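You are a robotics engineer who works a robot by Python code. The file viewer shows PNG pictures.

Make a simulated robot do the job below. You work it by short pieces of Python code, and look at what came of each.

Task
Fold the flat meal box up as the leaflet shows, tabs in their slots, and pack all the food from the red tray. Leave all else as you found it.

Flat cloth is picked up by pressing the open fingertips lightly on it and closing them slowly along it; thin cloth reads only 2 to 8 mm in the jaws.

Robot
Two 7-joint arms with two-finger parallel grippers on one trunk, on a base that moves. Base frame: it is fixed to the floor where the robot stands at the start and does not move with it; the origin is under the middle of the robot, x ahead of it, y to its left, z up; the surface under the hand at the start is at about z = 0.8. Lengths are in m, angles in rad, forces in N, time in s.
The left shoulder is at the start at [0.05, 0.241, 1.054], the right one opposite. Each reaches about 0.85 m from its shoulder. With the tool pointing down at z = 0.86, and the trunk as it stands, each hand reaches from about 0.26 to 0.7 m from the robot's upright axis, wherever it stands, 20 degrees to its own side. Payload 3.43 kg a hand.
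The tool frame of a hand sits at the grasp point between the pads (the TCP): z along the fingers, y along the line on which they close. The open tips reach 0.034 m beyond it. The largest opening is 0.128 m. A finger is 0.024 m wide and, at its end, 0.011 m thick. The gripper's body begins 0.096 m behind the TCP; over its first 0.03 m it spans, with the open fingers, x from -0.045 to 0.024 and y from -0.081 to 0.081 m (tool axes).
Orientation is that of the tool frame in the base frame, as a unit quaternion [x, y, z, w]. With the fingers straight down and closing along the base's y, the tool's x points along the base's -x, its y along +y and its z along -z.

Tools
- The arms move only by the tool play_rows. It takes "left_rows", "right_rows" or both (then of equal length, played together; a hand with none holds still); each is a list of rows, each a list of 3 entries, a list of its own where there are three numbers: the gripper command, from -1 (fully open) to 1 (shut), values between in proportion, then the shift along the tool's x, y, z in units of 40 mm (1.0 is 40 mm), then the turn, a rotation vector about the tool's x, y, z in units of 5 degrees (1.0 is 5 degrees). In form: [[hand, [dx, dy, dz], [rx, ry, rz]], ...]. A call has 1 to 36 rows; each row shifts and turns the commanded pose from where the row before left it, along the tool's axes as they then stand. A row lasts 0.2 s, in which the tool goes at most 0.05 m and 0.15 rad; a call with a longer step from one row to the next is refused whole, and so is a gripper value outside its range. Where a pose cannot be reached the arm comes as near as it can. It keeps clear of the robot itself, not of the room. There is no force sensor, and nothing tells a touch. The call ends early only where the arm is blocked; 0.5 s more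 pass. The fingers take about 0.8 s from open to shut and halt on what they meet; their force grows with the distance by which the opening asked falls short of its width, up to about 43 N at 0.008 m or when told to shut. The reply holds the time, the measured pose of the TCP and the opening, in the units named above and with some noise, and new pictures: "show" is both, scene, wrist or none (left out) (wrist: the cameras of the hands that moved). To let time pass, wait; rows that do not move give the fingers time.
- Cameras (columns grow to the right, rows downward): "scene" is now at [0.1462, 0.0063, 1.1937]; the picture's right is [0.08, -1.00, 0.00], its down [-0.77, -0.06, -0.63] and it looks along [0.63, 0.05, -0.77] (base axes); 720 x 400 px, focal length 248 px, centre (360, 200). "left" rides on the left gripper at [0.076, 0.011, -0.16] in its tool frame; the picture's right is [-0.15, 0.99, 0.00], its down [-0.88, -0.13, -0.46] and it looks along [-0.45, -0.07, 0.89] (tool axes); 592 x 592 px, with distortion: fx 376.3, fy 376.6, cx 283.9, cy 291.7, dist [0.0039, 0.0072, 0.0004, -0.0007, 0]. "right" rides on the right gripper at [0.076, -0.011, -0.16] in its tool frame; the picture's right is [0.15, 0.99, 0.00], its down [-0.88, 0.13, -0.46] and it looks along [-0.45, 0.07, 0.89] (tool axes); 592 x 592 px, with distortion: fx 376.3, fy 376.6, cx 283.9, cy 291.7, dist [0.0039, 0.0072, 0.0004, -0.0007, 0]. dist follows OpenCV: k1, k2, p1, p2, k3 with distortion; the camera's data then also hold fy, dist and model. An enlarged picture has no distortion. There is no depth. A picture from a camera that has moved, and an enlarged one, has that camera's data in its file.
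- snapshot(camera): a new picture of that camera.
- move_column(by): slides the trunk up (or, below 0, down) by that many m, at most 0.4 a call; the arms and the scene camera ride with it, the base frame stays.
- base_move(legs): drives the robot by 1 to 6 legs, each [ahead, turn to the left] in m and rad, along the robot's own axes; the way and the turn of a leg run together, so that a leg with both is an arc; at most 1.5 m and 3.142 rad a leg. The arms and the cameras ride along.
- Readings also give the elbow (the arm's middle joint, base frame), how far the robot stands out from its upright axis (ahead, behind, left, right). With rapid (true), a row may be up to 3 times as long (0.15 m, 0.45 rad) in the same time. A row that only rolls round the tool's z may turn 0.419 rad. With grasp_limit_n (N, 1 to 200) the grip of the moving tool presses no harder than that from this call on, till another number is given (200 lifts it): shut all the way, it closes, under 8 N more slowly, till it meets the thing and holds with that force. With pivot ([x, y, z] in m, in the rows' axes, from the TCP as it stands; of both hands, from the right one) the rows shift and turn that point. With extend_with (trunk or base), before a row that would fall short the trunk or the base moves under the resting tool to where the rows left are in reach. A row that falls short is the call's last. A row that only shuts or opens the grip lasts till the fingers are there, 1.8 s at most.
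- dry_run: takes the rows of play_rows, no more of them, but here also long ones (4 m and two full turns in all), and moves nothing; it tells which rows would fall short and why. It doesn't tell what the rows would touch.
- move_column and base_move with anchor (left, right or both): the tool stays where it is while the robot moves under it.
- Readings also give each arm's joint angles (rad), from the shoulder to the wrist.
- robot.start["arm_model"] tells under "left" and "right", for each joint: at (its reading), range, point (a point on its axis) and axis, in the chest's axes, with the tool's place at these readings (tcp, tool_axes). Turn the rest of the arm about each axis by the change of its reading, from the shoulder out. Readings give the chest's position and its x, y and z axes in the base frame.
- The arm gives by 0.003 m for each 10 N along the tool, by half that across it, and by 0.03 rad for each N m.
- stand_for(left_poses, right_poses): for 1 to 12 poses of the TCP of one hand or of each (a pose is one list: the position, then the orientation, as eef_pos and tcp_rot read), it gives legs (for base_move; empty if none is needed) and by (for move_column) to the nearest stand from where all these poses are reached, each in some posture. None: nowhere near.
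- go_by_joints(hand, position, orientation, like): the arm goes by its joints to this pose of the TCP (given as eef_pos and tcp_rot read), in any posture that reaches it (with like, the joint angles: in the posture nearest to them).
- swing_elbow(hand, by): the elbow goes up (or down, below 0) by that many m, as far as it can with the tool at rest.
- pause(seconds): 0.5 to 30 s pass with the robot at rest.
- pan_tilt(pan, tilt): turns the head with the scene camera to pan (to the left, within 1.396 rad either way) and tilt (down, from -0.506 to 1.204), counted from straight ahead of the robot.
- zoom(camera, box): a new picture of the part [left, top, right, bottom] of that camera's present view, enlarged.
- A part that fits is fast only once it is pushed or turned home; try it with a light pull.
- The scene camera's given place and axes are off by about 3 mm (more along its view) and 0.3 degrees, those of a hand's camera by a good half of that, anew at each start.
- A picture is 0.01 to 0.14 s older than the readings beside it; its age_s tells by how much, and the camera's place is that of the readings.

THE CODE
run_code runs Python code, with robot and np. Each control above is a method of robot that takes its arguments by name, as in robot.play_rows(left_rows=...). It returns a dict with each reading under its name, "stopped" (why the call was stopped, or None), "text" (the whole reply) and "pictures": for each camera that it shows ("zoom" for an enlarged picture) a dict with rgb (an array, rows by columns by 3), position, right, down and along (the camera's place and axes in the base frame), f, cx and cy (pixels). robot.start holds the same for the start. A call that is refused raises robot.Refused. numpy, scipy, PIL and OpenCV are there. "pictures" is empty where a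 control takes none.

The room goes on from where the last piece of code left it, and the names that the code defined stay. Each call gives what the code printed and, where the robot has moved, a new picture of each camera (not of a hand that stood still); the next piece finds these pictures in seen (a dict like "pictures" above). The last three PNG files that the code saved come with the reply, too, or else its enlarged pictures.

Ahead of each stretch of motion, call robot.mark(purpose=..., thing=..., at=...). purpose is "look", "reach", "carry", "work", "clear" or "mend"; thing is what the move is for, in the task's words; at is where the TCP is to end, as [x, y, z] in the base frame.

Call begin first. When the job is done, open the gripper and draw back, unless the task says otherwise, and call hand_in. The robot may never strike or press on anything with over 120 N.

Request:
begin()

```text
The code runs in /workdir/runs/start0.
t: 0.0
left_eef_pos: [0.4012, 0.1821, 0.9719]
left_tcp_rot: [-0.001, 1.0, 0.0, 0.0]
left_width: 0.128
left_joint angles: [1.717, 0.742, -1.234, 1.897, -1.316, 1.943, -1.918]
left_elbow: [0.2897, 0.4378, 1.0951]
right_eef_pos: [0.401, -0.1826, 1.0334]
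right_tcp_rot: [-0.001, 1.0, -0.001, 0.0]
right_width: 0.1279
right_joint angles: [1.878, 0.695, -1.253, 1.773, -1.204, 2.011, -1.941]
right_elbow: [0.2866, -0.4306, 1.1338]
trunk travel left (down, up): [-0.225, 0.176]
robot x, y, heading: [0.0025, -0.0005, -0.003]
stands out: [0.446, 0.28, 0.504, 0.493]
chest position: [-0.0002, -0.0004, 1.0537]
chest axes: [[1.0, 0.0, 0.0], [0.0, 1.0, 0.0], [0.0, 0.0, 1.0]]
head pan, tilt: [0.084, 0.885]
at 0 s; pictures: scene, right, left
```

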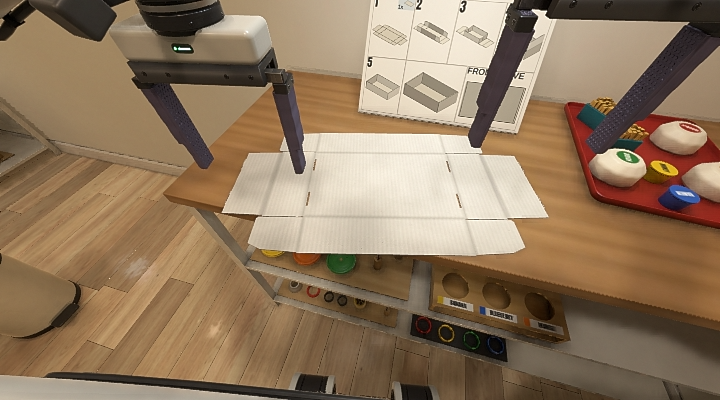

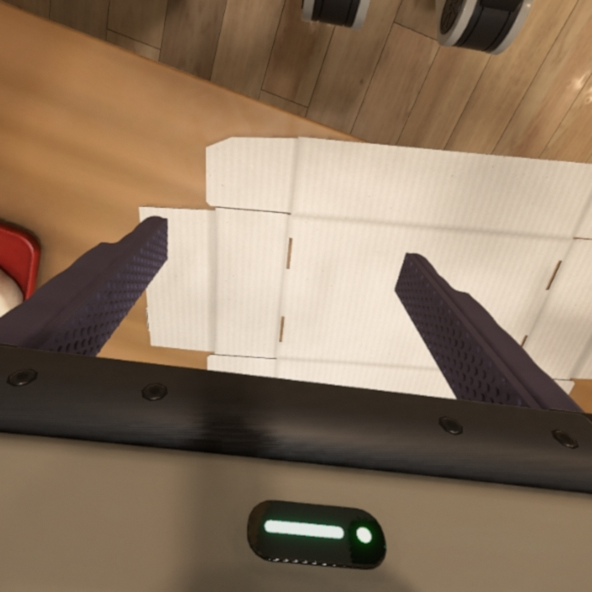

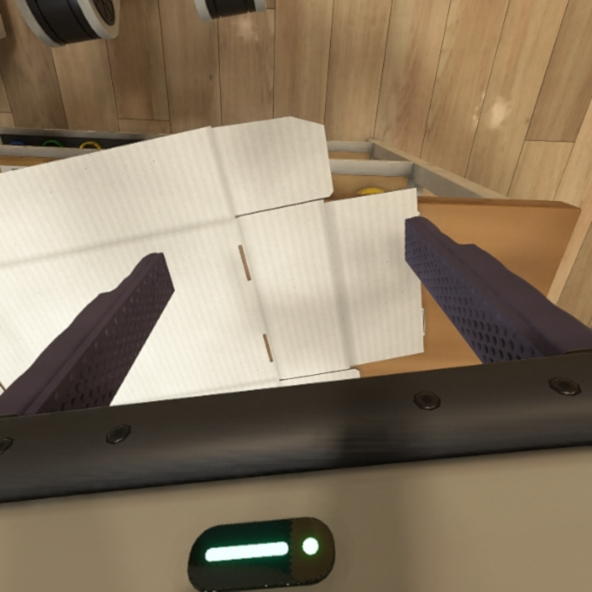

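```python
import numpy as np, cv2
from PIL import Image
print(robot.start.keys())
s=robot.start
for k,v in s['pictures'].items():
    print(k,{a:b for a,b in v.items() if a!='rgb'})
print(s['arm_model'])
r=robot.zoom(camera='scene',box=[350,0,560,140])
Image.fromarray(r['pictures']['zoom']['rgb']).save('z1.png')
r=robot.zoom(camera='scene',box=[540,80,720,240])
Image.fromarray(r['pictures']['zoom']['rgb']).save('z2.png')
r=robot.zoom(camera='scene',box=[200,110,570,280])
Image.fromarray(r['pictures']['zoom']['rgb']).save('z3.png')
print(r['pictures']['zoom']['rgb'].shape)
```

```text
dict_keys(['stopped', 'text', 't', 'left_eef_pos', 'left_tcp_rot', 'left_width', 'left_joint angles', 'left_elbow', 'right_eef_pos', 'right_tcp_rot', 'right_width', 'right_joint angles', 'right_elbow', 'trunk travel left (down, up)', 'robot x, y, heading', 'stands out', 'chest position', 'chest axes', 'head pan, tilt', 'pictures', 'arm_model'])
scene {'position': array([0.1462, 0.0063, 1.1937]), 'right': array([ 0.0829, -0.9966,  0.    ]), 'down': array([-0.7707, -0.0641, -0.634 ]), 'along': array([ 0.6318,  0.0525, -0.7733]), 'f': 247.7, 'cx': 360.0, 'cy': 200.0, 'age_s': 0.03}
right {'position': array([ 0.3262, -0.1946,  1.1936]), 'right': array([-0.1468,  0.9891, -0.0013]), 'down': array([0.8806, 0.1313, 0.4555]), 'along': array([ 0.4507,  0.0658, -0.8902]), 'f': 376.3, 'cx': 283.9, 'cy': 291.7, 'fy': 376.6, 'dist': array([ 0.0039,  0.0072,  0.0004, -0.0007,  0.    ]), 'model': 'radial', 'age_s': 0.044}
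left {'position': array([0.3247, 0.1934, 1.1321]), 'right': array([ 1.442e-01,  9.896e-01, -7.000e-04]), 'down': array([ 0.8804, -0.128 ,  0.4565]), 'along': array([ 0.4516, -0.0665, -0.8898]), 'f': 376.3, 'cx': 283.9, 'cy': 291.7, 'fy': 376.6, 'dist': array([ 0.0039,  0.0072,  0.0004, -0.0007,  0.    ]), 'model': 'radial', 'age_s': 0.031}
{'left': {'at': [1.71653, 0.74107, -1.23342, 1.89665, -1.31528, 1.9422, -1.91829], 'range': [[-1.15192, 2.96706], [-0.40143, 2.56563], [-2.56563, 2.56563], [0.03491, 2.51327], [-2.86234, 2.86234], [-2.00713, 2.00713], [-3.00197, 3.00197]], 'point': [[0.05, 0.1767, 0.0], [0.05, 0.2411, 0.0], [0.1179, 0.3039, 0.01], [0.2879, 0.4365, 0.0416], [0.336, 0.3608, 0.0812], [0.4008, 0.1821, 0.1554], [0.4009, 0.1821, 0.1004]], 'axis': [[0.0, -1.0, 0.0], [-0.1452, 0.0, 0.9894], [-0.73, -0.675, -0.1072], [0.3581, -0.2442, -0.9012], [-0.3178, 0.8757, -0.3635], [0.9399, 0.3414, 0.0005], [-0.0007, 0.0004, 1.0]], 'slides': [False, False, False, False, False, False, False], 'tcp': [0.401, 0.182, -0.0806], 'tool_axes': [[-1.0, -0.0009, -0.0007], [-0.0009, 1.0, -0.0004], [0.0007, -0.0004, -1.0]]}, 'right': {'at': [1.87745, 0.69412, -1.25262, 1.77343, -1.20445, 2.00992, -1.94081], 'range': [[-1.15192, 2.96706], [-0.40143, 2.56563], [-2.56563, 2.56563], [0.03491, 2.51327], [-2.86234, 2.86234], [-2.00713, 2.00713], [-3.00197, 3.00197]], 'point': [[0.05, -0.1768, 0.0], [0.05, -0.2412, 0.0], [0.1181, -0.3006, 0.0216], [0.2868, -0.4249, 0.0816], [0.3346, -0.3534, 0.1289], [0.4014, -0.1813, 0.2156], [0.4014, -0.1813, 0.1606]], 'axis': [[0.0, -1.0, 0.0], [0.3019, 0.0, -0.9533], [0.7327, -0.6397, 0.2321], [-0.4776, -0.2405, 0.845], [0.3274, 0.8438, 0.4252], [-0.9323, 0.3617, 0.0], [0.0, 0.0, -1.0]], 'slides': [False, False, False, False, False, False, False], 'tcp':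 [0.4014, -0.1813, -0.0204], 'tool_axes': [[-1.0, 0.0001, 0.0], [0.0001, 1.0, 0.0], [0.0, 0.0, -1.0]]}}
(400, 720, 3)
at 0 s; pictures: z1.png, z2.png, z3.png
```

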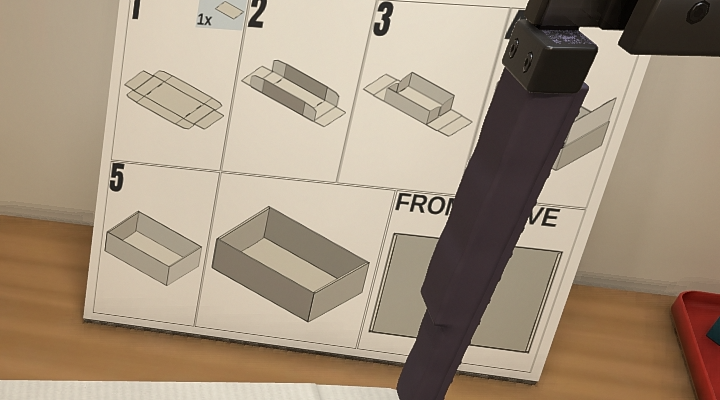

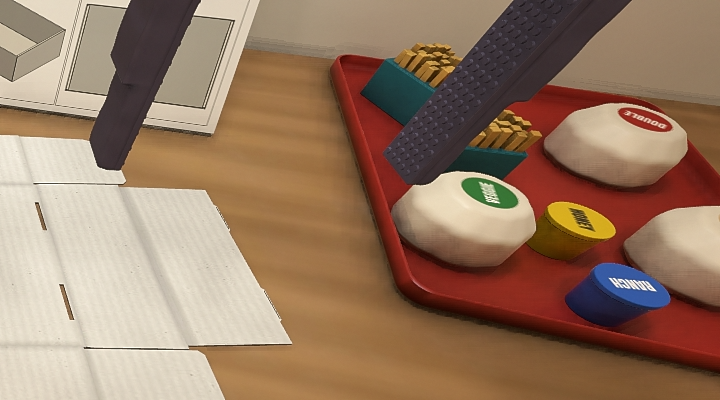

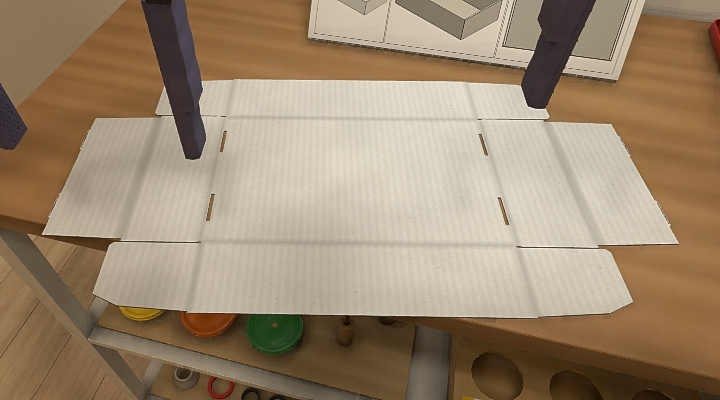

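```python
def save(r,name,key='zoom',scale=1):
    im=r['pictures'][key]['rgb'] if 'pictures' in r else r['rgb']
    im=Image.fromarray(im)
    if scale!=1: im=im.resize((int(im.width*scale),int(im.height*scale)),Image.LANCZOS)
    im.save(name)
def ray(p,u,v):
    if 'dist' in p and p.get('dist') is not None:
        K=np.array([[p['f'],0,p['cx']],[0,p.get('fy',p['f']),p['cy']],[0,0,1]])
        xy=cv2.undistortPoints(np.array([[[u,v]]],float),K,np.array(p['dist'],float))[0,0]
    else:
        xy=((u-p['cx'])/p['f'],(v-p['cy'])/p['f'])
    d=np.array(p['along'])+xy[0]*np.array(p['right'])+xy[1]*np.array(p['down'])
    return np.array(p['position']),d/np.linalg.norm(d)
def onz(p,u,v,z):
    o,d=ray(p,u,v); return o+d*(z-o[2])/d[2]
def proj(p,X):
    X=np.array(X,float)-np.array(p['position'])
    z=X@np.array(p['along']); x=X@np.array(p['right'])/z; y=X@np.array(p['down'])/z
    if p.get('dist') is not None:
        k1,k2,p1,p2,k3=p['dist']; r2=x*x+y*y; rad=1+k1*r2+k2*r2*r2+k3*r2**3
        x,y=x*rad+2*p1*x*y+p2*(r2+2*x*x), y*rad+p1*(r2+2*y*y)+2*p2*x*y
    return np.array([p['cx']+p['f']*x,p['cy']+p.get('fy',p['f'])*y])
def tri(obs):
    A=np.zeros((3,3));b=np.zeros(3)
    for p,u,v in obs:
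        o,d=ray(p,u,v);M=np.eye(3)-np.outer(d,d);A+=M;b+=M@o
    X=np.linalg.solve(A,b)
    return X,[float(np.linalg.norm(np.cross(X-ray(p,u,v)[0],ray(p,u,v)[1]))) for p,u,v in obs]
np.set_printoptions(precision=4,suppress=True)
P0={k:v for k,v in robot.start['pictures'].items()}
zs={}
zs['boxL']=robot.zoom(camera='scene',box=[210,120,390,270])['pictures']['zoom']
zs['boxR']=robot.zoom(camera='scene',box=[390,120,570,270])['pictures']['zoom']
save(zs['boxL'],'z1.png');save(zs['boxR'],'z2.png')
print(zs['boxL']['rgb'].shape,{a:b for a,b in zs['boxL'].items() if a!='rgb'})
robot.mark(purpose='look',thing='leaflet and red tray',at=[0.401,-0.183,1.033])
r=robot.pan_tilt(pan=-0.45,tilt=0.6)
print(r['text'])
```

```text
(400, 720, 3) {'position': array([0.1462, 0.0063, 1.1937]), 'right': array([ 0.0829, -0.9966,  0.    ]), 'down': array([-0.7707, -0.0641, -0.634 ]), 'along': array([ 0.6318,  0.0525, -0.7733]), 'f': 660.4, 'cx': 520.0, 'cy': 213.3, 'age_s': 0.03}
t: 1.4
left_eef_pos: [0.4012, 0.1821, 0.9719]
left_tcp_rot: [0.0, 1.0, 0.0, 0.0]
left_width: 0.128
left_joint angles: [1.717, 0.742, -1.234, 1.897, -1.316, 1.943, -1.918]
left_elbow: [0.2897, 0.4378, 1.0951]
right_eef_pos: [0.401, -0.1826, 1.0334]
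right_tcp_rot: [-0.001, 1.0, -0.001, 0.0]
right_width: 0.1279
right_joint angles: [1.878, 0.695, -1.253, 1.773, -1.204, 2.011, -1.941]
right_elbow: [0.2866, -0.4306, 1.1338]
trunk travel left (down, up): [-0.225, 0.176]
robot x, y, heading: [0.0025, -0.0005, -0.003]
stands out: [0.446, 0.28, 0.504, 0.493]
chest position: [-0.0002, -0.0004, 1.0536]
chest axes: [[1.0, 0.0, 0.0], [0.0, 1.0, 0.0], [0.0, 0.0, 1.0]]
head pan, tilt: [-0.449, 0.602]
at 1 s; pictures: scene, z1.png, z2.png
```

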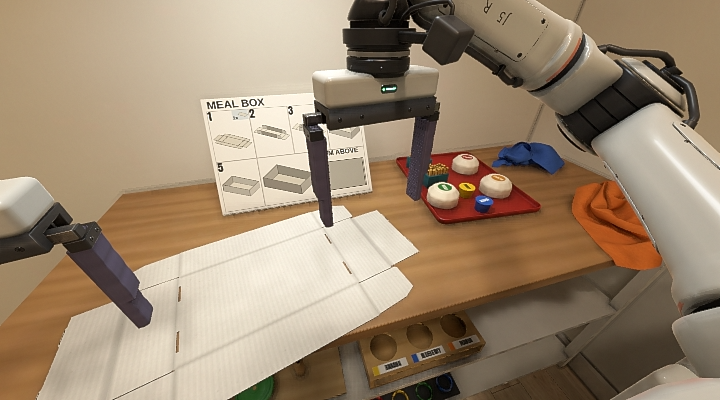

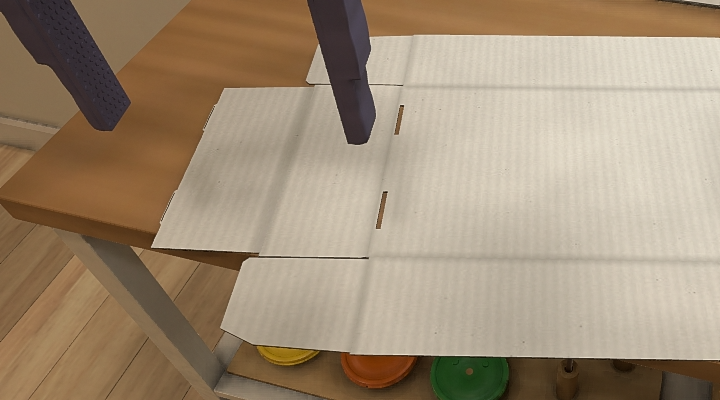

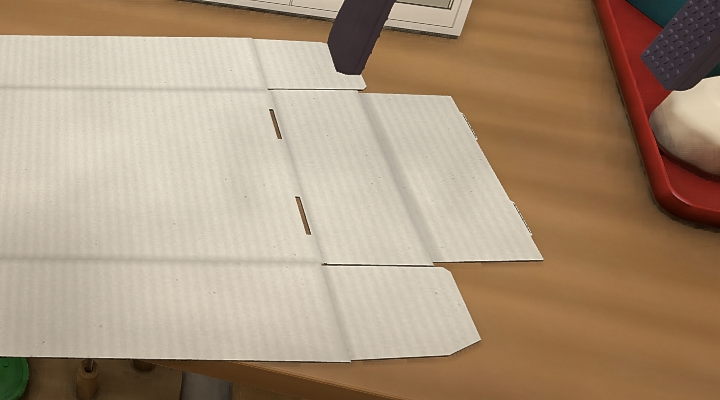

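```python
P1=dict(seen)
zs['leaf']=robot.zoom(camera='scene',box=[190,85,400,220])['pictures']['zoom']
zs['tray']=robot.zoom(camera='scene',box=[390,135,550,230])['pictures']['zoom']
zs['leaf2']=robot.zoom(camera='scene',box=[260,95,380,165])['pictures']['zoom']
save(zs['leaf'],'z1.png',scale=1.5);save(zs['tray'],'z2.png',scale=1.5);save(zs['leaf2'],'z3.png',scale=1.5)
```

```text
at 1 s; pictures: z1.png, z2.png, z3.png
```

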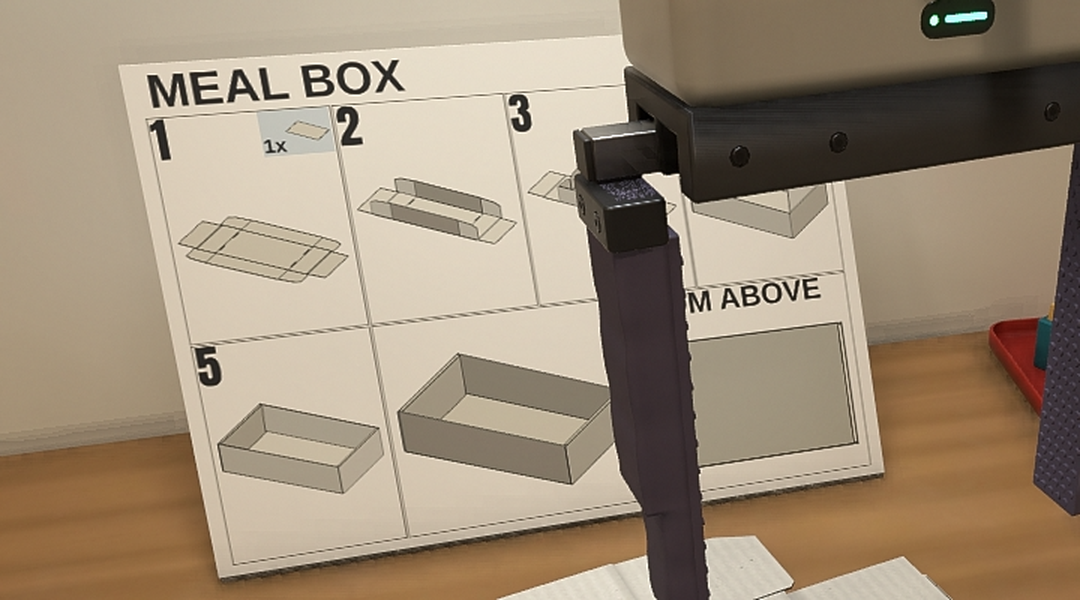

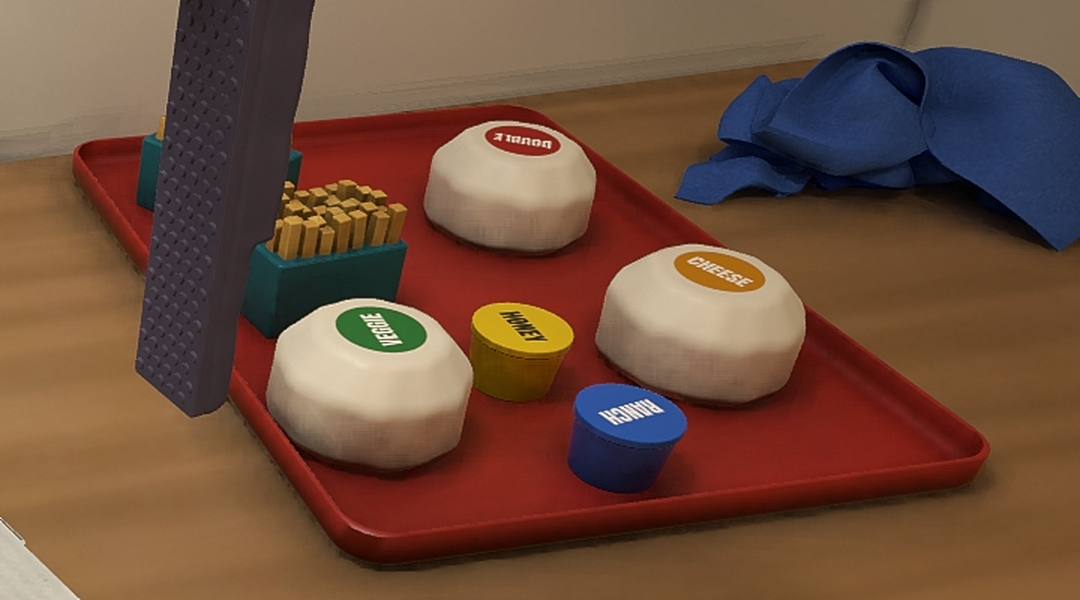

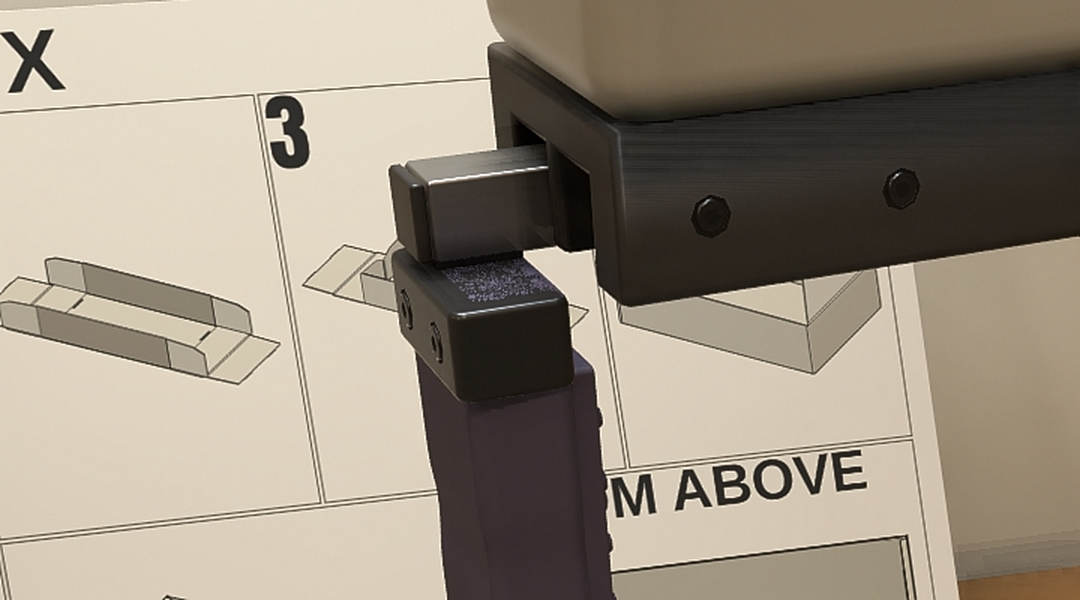

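```python
zs['R0']=robot.zoom(camera='right',box=[120,110,420,410])['pictures']['zoom']
zs['L0']=robot.zoom(camera='left',box=[170,100,470,400])['pictures']['zoom']
print(zs['R0']['rgb'].shape)
save(zs['R0'],'z1.png',scale=1.5);save(zs['L0'],'z2.png',scale=1.5)
save(P0['scene'],'z3.png',scale=2)
```

```text
(592, 592, 3)
at 1 s; pictures: z1.png, z2.png, z3.png
```

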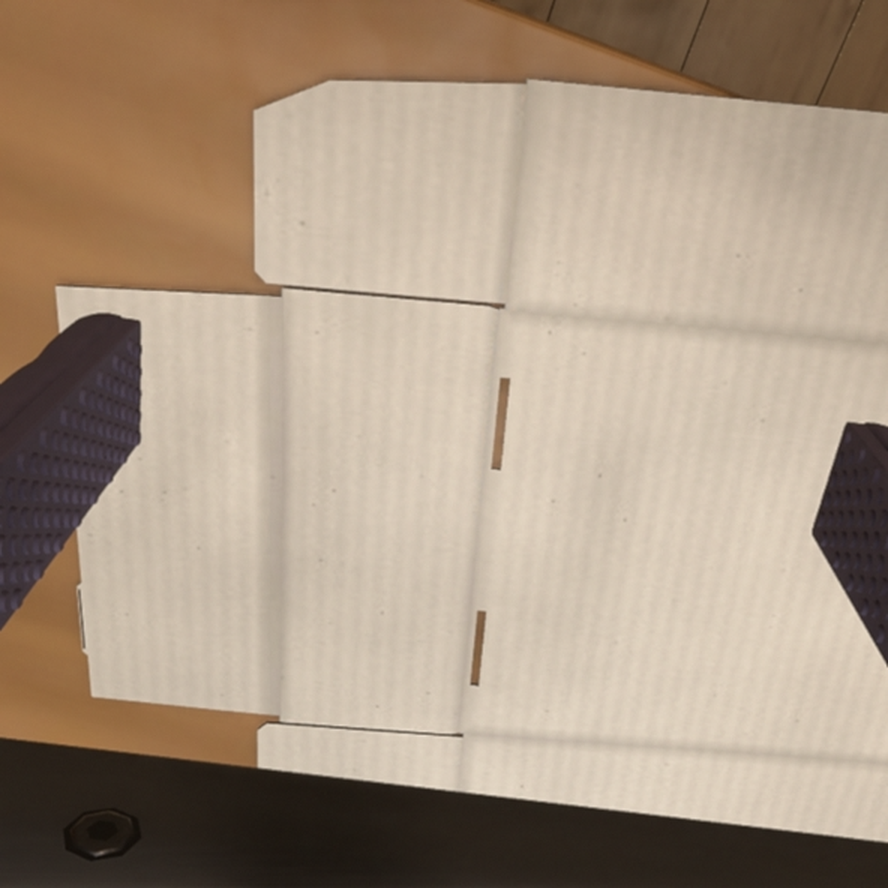

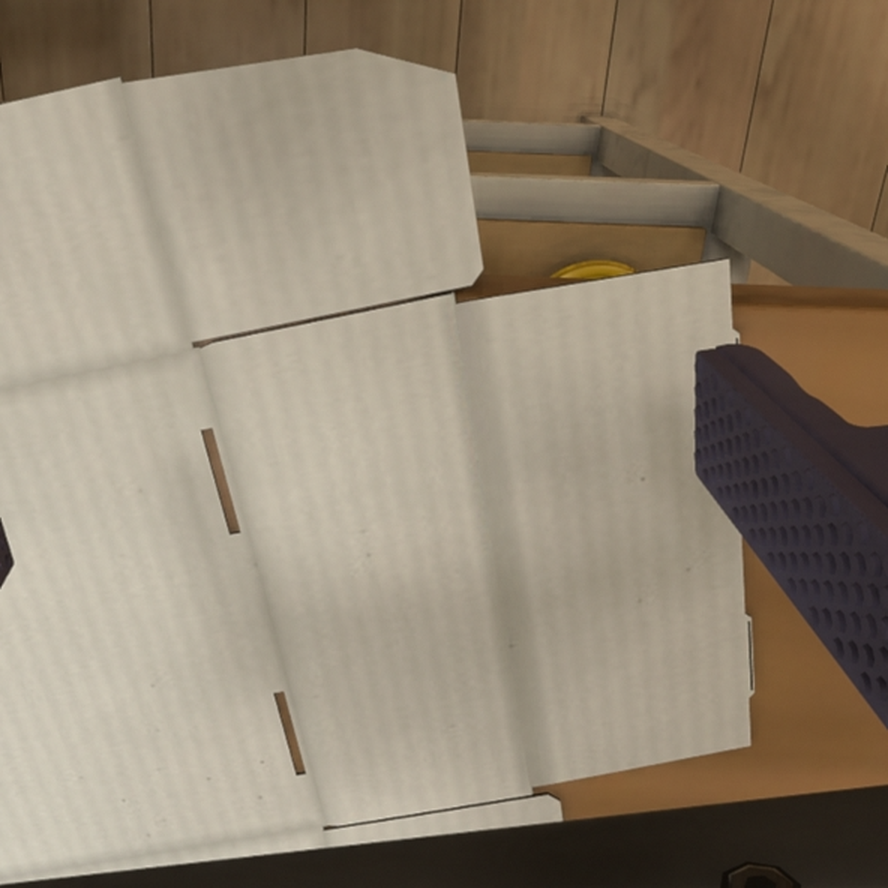

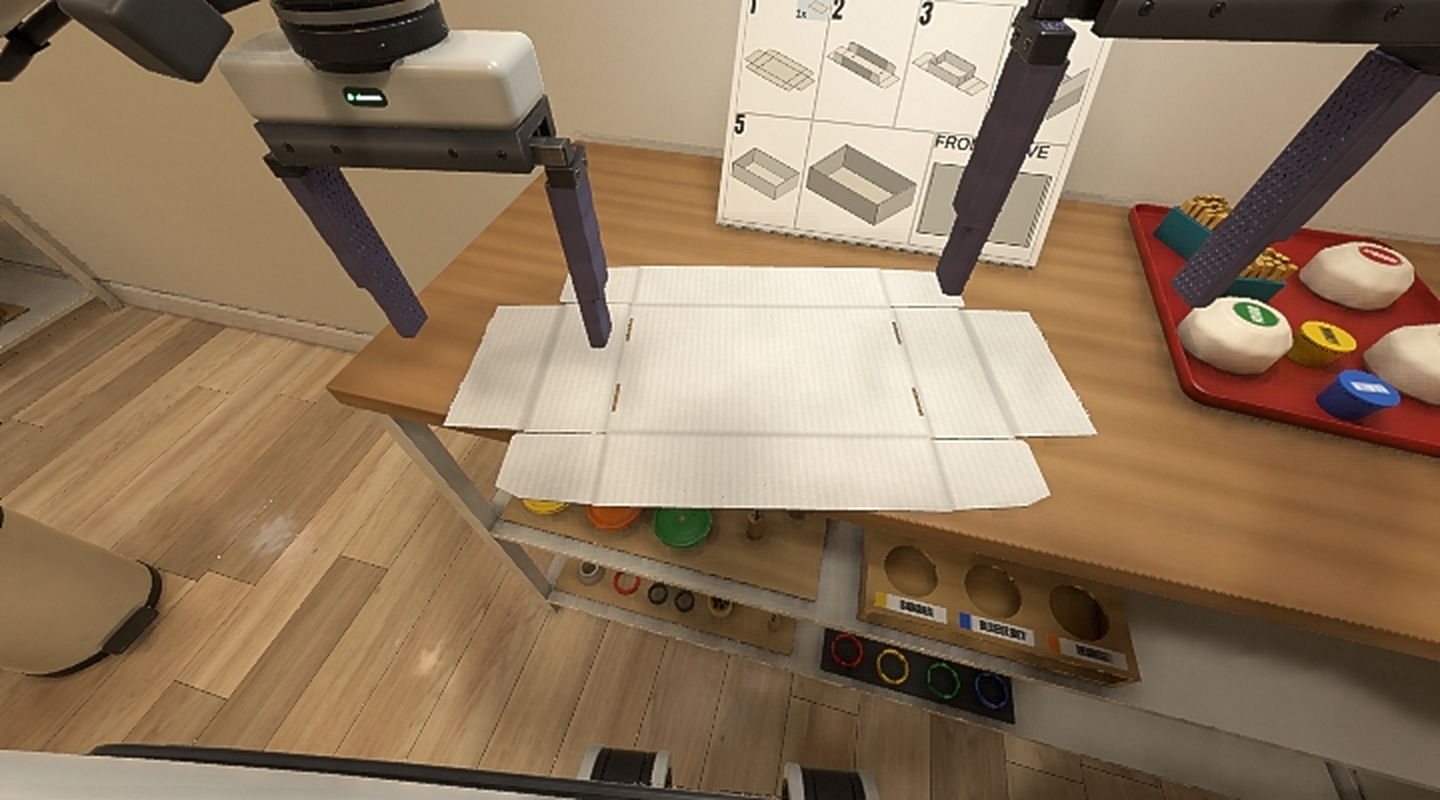

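```python
pairs=[(('R0',505,379),('boxR',307,234)),(('R0',496,469),('boxR',297,197)),(('R0',481,612),('boxR',279,138)),(('R0',475,685),('boxR',272,109)),
(('L0',207,430),('boxL',379,228)),(('L0',234,533),('boxL',385,192)),(('L0',279,693),('boxL',397,135)),(('L0',301,773),('boxL',401,105)),
(('R0',56,286),('boxR',543,260)),(('R0',92,696),('boxR',452,96)),(('R0',527,79),('boxR',351,361)),(('L0',729,260),('boxL',152,247)),(('L0',750,745),('boxL',224,88)),(('L0',121,78),('boxL',349,353))]
for a,b in pairs:
    X,e=tri([(zs[a[0]],(a[1]+.5)/1.5-.5,(a[2]+.5)/1.5-.5),(zs[b[0]],b[1],b[2])]);print(X,np.round(e,4))
def ortho(p,z,x0,x1,y0,y1,res=0.001,grid=0.05):
    xs=np.arange(x1,x0,-res);ys=np.arange(y1,y0,-res)
    X,Y=np.meshgrid(xs,ys,indexing='ij')
    D=np.stack([X,Y,np.full_like(X,z)],-1)-np.array(p['position'])
    zz=D@np.array(p['along']);x=D@np.array(p['right'])/zz;y=D@np.array(p['down'])/zz
    if p.get('dist') is not None:
        k1,k2,p1,p2,k3=p['dist']; r2=x*x+y*y; rad=1+k1*r2+k2*r2*r2+k3*r2**3
        x,y=x*rad+2*p1*x*y+p2*(r2+2*x*x), y*rad+p1*(r2+2*y*y)+2*p2*x*y
    u=p['cx']+p['f']*x;v=p['cy']+p.get('fy',p['f'])*y
    u[zz<=0]=-10
    im=cv2.remap(p['rgb'],u.astype(np.float32),v.astype(np.float32),cv2.INTER_CUBIC)
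    im=np.ascontiguousarray(im)
    if grid:
        for gx in np.arange(np.ceil(x0/grid)*grid,x1,grid):
            r_=int(round((x1-gx)/res));cv2.line(im,(0,r_),(im.shape[1],r_),(0,160,255),1);cv2.putText(im,'%.2f'%gx,(2,r_-2),0,0.4,(0,0,255),1)
        for gy in np.arange(np.ceil(y0/grid)*grid,y1,grid):
            c_=int(round((y1-gy)/res));cv2.line(im,(c_,0),(c_,im.shape[0]),(0,160,255),1);cv2.putText(im,'%.2f'%gy,(c_+2,12),0,0.4,(0,0,255),1)
    return im
```

```text
[ 0.4586 -0.1671  0.8053] [0.0016 0.0016]
[ 0.494  -0.1651  0.8062] [0.0015 0.0015]
[ 0.5581 -0.1611  0.8061] [0.0023 0.0023]
[ 0.5916 -0.1589  0.8086] [0.0019 0.0019]
[0.4372 0.1359 0.8085] [0.001 0.001]
[0.4717 0.1382 0.81  ] [0.0005 0.0005]
[0.5348 0.1419 0.8093] [0.0009 0.0009]
[0.567  0.1444 0.8134] [0.0011 0.0011]
[ 0.4456 -0.327   0.8107] [0.0006 0.0006]
[ 0.6169 -0.3155  0.8132] [0.0016 0.0016]
[ 0.3564 -0.1765  0.8067] [0.0007 0.0007]
[0.4068 0.2941 0.8098] [0.0004 0.0004]
[0.5733 0.3011 0.8173] [0. 0.]
[0.3361 0.1329 0.8077] [0.0005 0.0005]
at 1 s; pictures: none, as the robot has not moved
```

```python
Image.fromarray(ortho(P0['scene'],0.803,0.2,0.9,-0.7,0.55)).save('z1.png')
Image.fromarray(ortho(P1['scene'],0.803,0.1,0.95,-1.0,0.4)).save('z2.png')
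a=ortho(P0['right'],0.803,0.3,0.75,-0.45,0.4);b=ortho(P0['left'],0.803,0.3,0.75,-0.45,0.4)
Image.fromarray(np.vstack([a,b])).save('z3.png')
```

```text
at 1 s; pictures: z1.png, z2.png, z3.png
```

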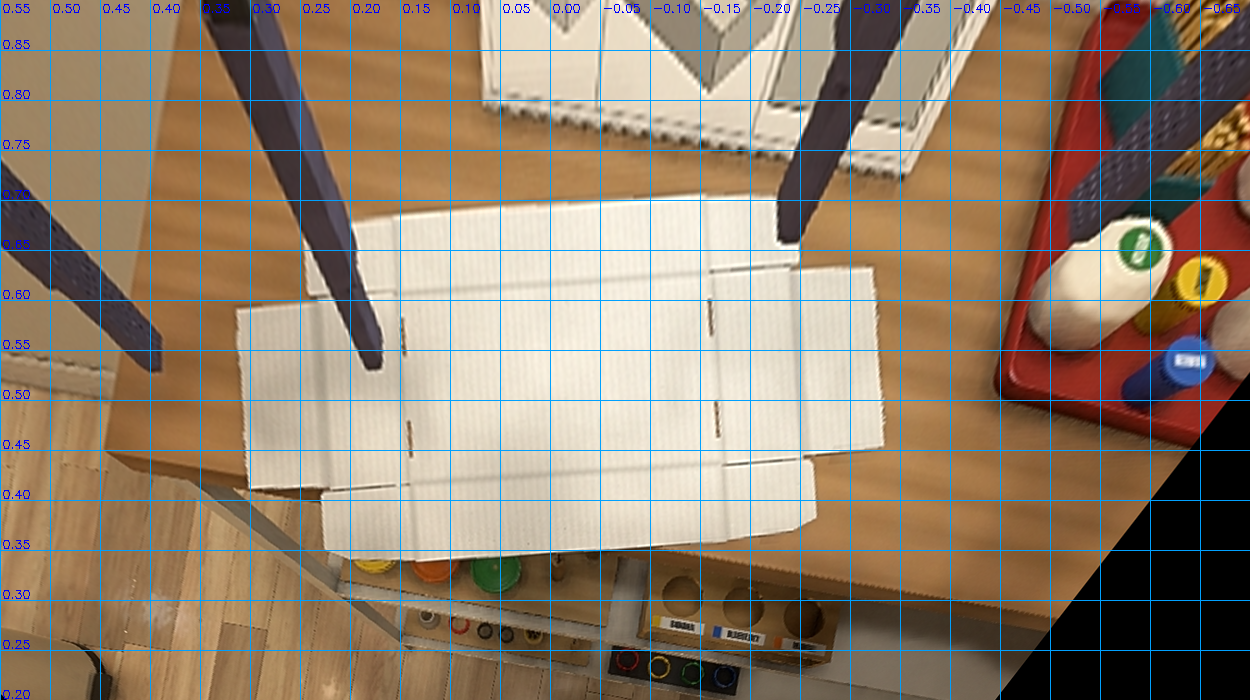

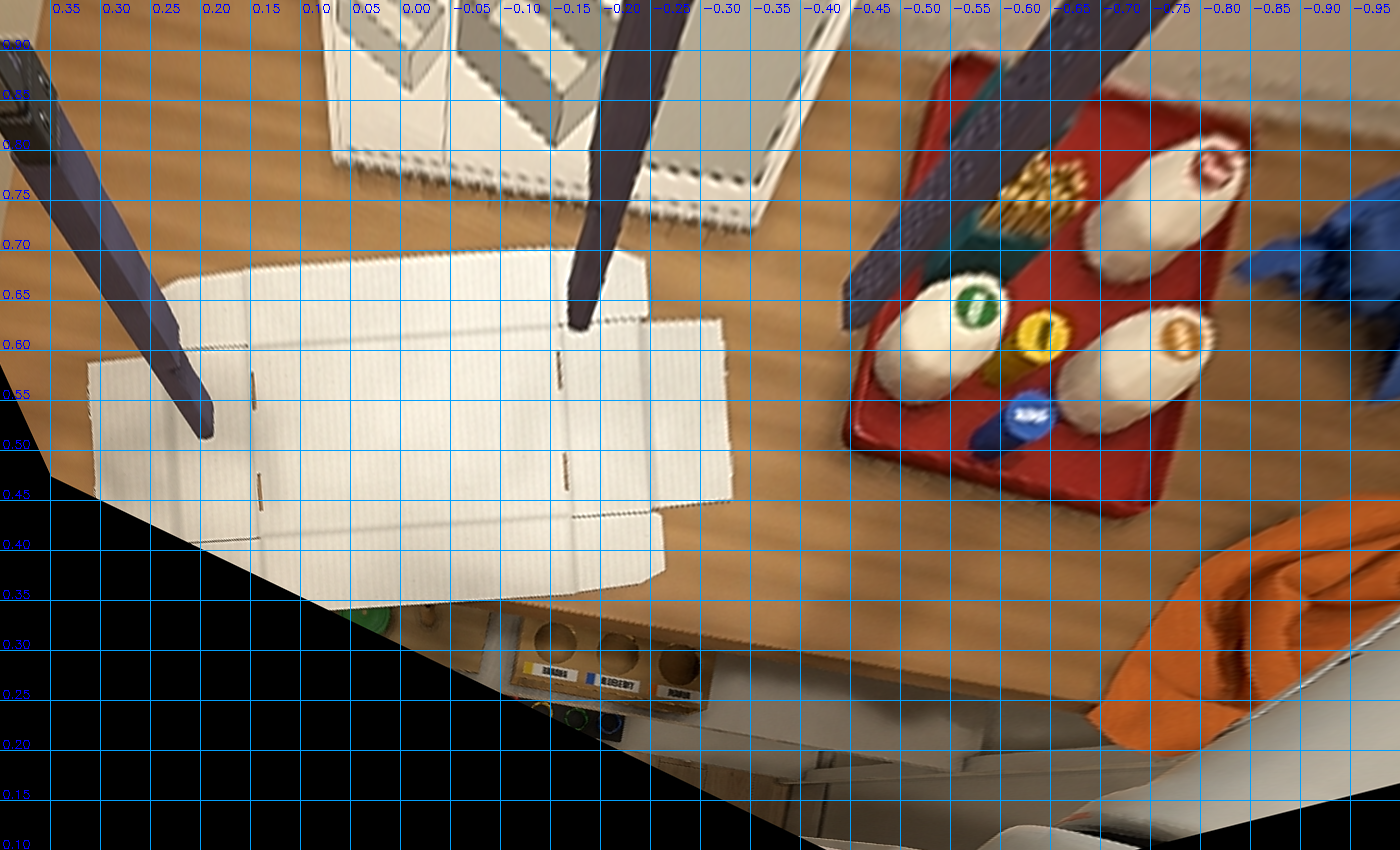

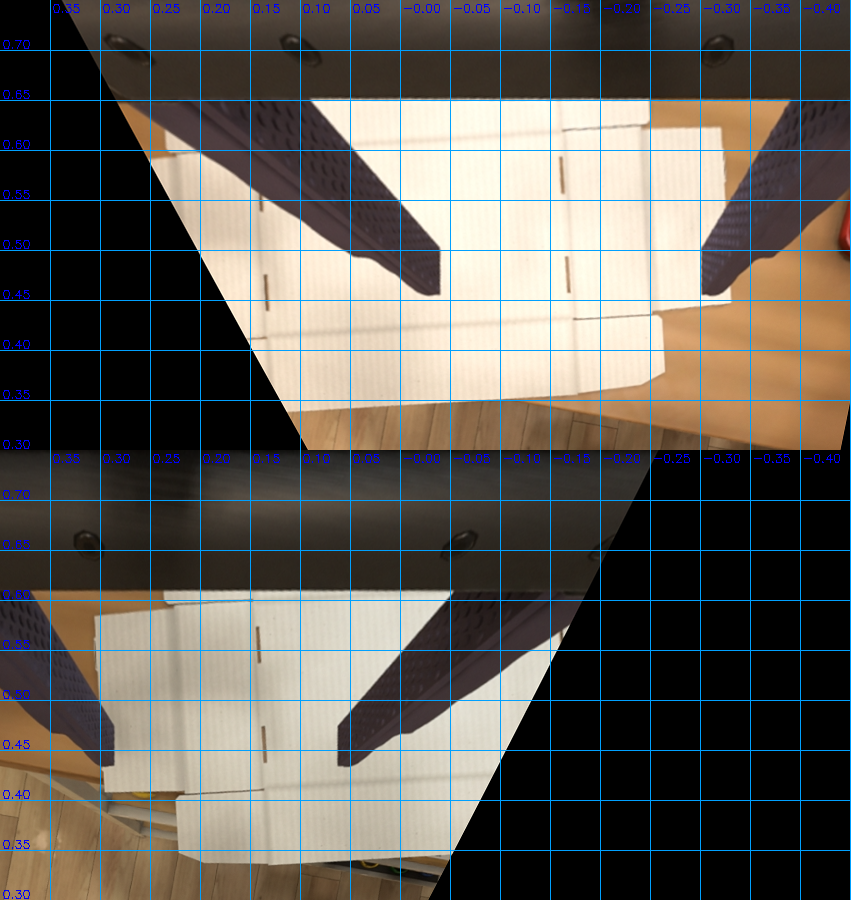

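```python
robot.mark(purpose='look',thing='flat meal box',at=[0.401,-0.183,1.033])
r=robot.pan_tilt(pan=0.0,tilt=0.85)
P2=r['pictures']['scene']
def zoom_at(cam,X,half=60,ref=None):
    ref=ref or robot.snapshot(camera=cam)['pictures'][cam]
    u,v=proj(ref,X);H,W=ref['rgb'].shape[:2]
    hw=half;hh=half*H/W
    u=min(max(u,hw),W-hw);v=min(max(v,hh),H-hh)
    return robot.zoom(camera=cam,box=[float(u-hw),float(v-hh),float(u+hw),float(v+hh)])['pictures']['zoom']
zs['a']=zoom_at('scene',[0.42,-0.26,0.805],60,P2)
zs['b']=zoom_at('scene',[0.65,-0.22,0.805],60,P2)
zs['c']=zoom_at('scene',[0.62,0.22,0.805],60,P2)
save(zs['a'],'z1.png',scale=1.6);save(zs['b'],'z2.png',scale=1.6);save(zs['c'],'z3.png',scale=1.6)
```

```text
at 3 s; pictures: scene, z1.png, z2.png, z3.png
```

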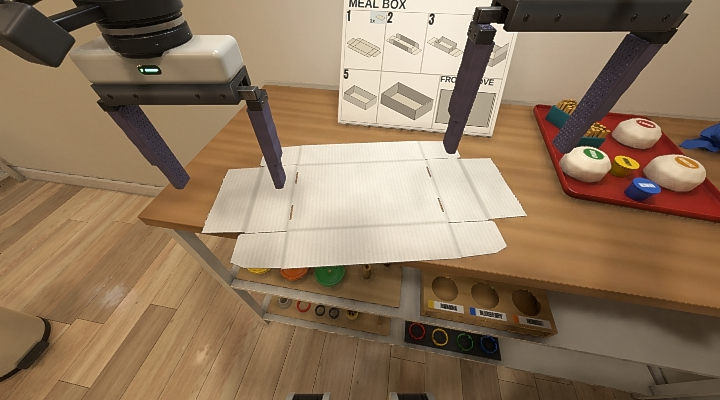

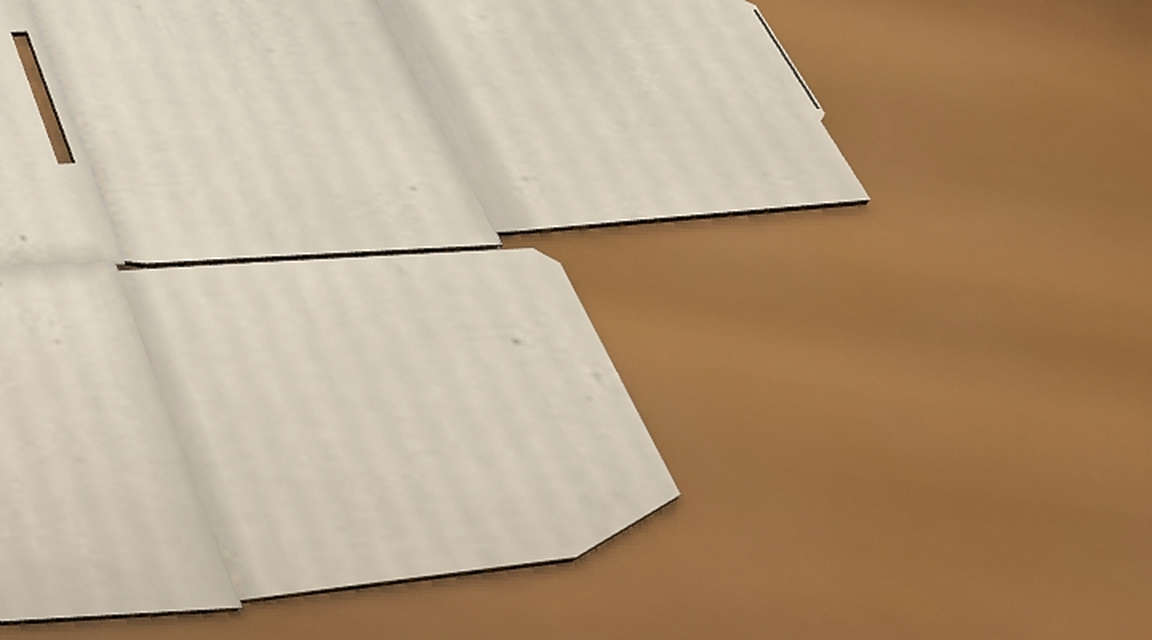

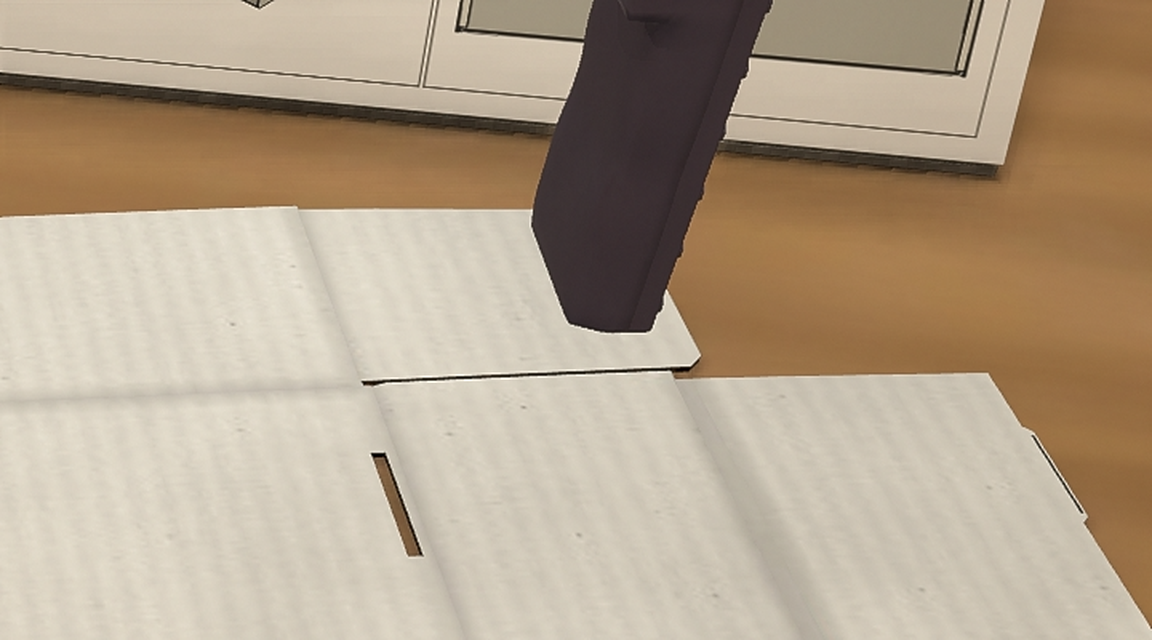

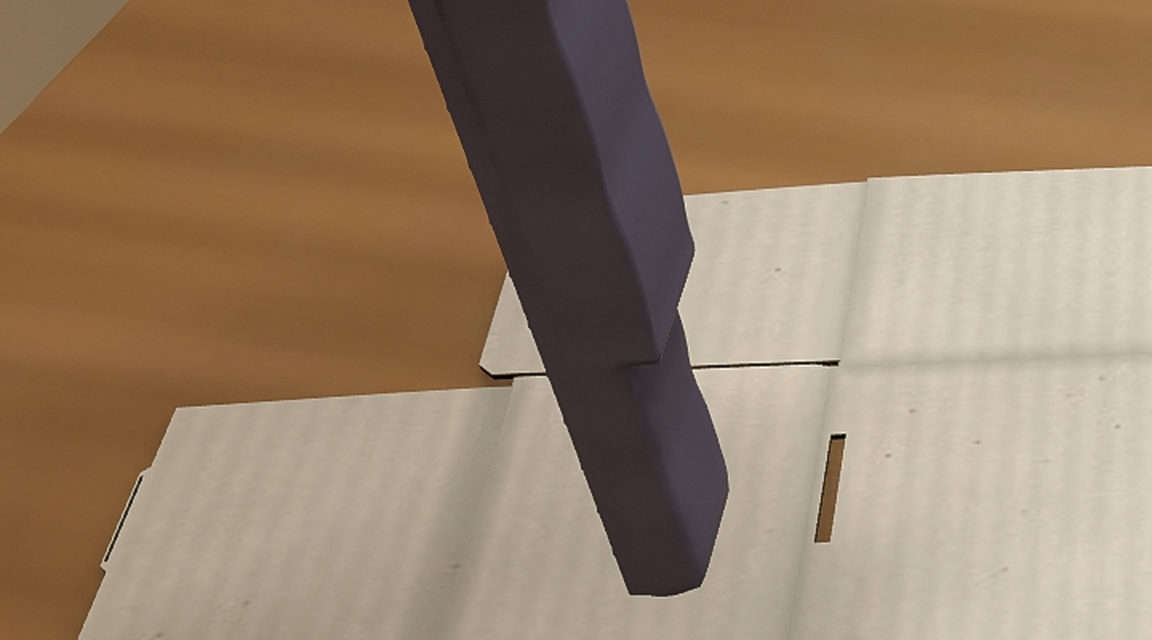

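```python
zs['Rtop']=robot.zoom(camera='right',box=[280,0,580,300])['pictures']['zoom']
zs['Ltop']=robot.zoom(camera='left',box=[0,0,300,300])['pictures']['zoom']
im=np.hstack([zs['Rtop']['rgb'],zs['Ltop']['rgb']]);Image.fromarray(im).save('z1.png')
zs['under']=robot.zoom(camera='scene',box=[200,230,520,400])['pictures']['zoom']
save(zs['under'],'z2.png',scale=1.6)
zs['tip']=zoom_at('scene',[0.401,0.25,0.96],60,P2)
save(zs['tip'],'z3.png',scale=1.6)
print(robot.stand_for(right_poses=[[0.64,-0.05,0.84,0.7071,0.7071,0,0]]))
print(robot.stand_for(right_poses=[[0.75,-0.57,0.84,0,1,0,0],[0.52,-0.0,0.84,0,1,0,0],[0.71,-0.73,0.84,0,1,0,0]]))
```

```text
{'stopped': None, 'text': 'legs: [[0.075, 0.0], [0.0, 0.262]]\nby: 0.0', 'legs': [[0.075, 0.0], [0.0, 0.262]], 'by': 0.0, 'pictures': {}}
{'stopped': None, 'text': 'legs: None\nby: None', 'legs': None, 'by': None, 'pictures': {}}
at 3 s; pictures: scene, z1.png, z2.png, z3.png
```

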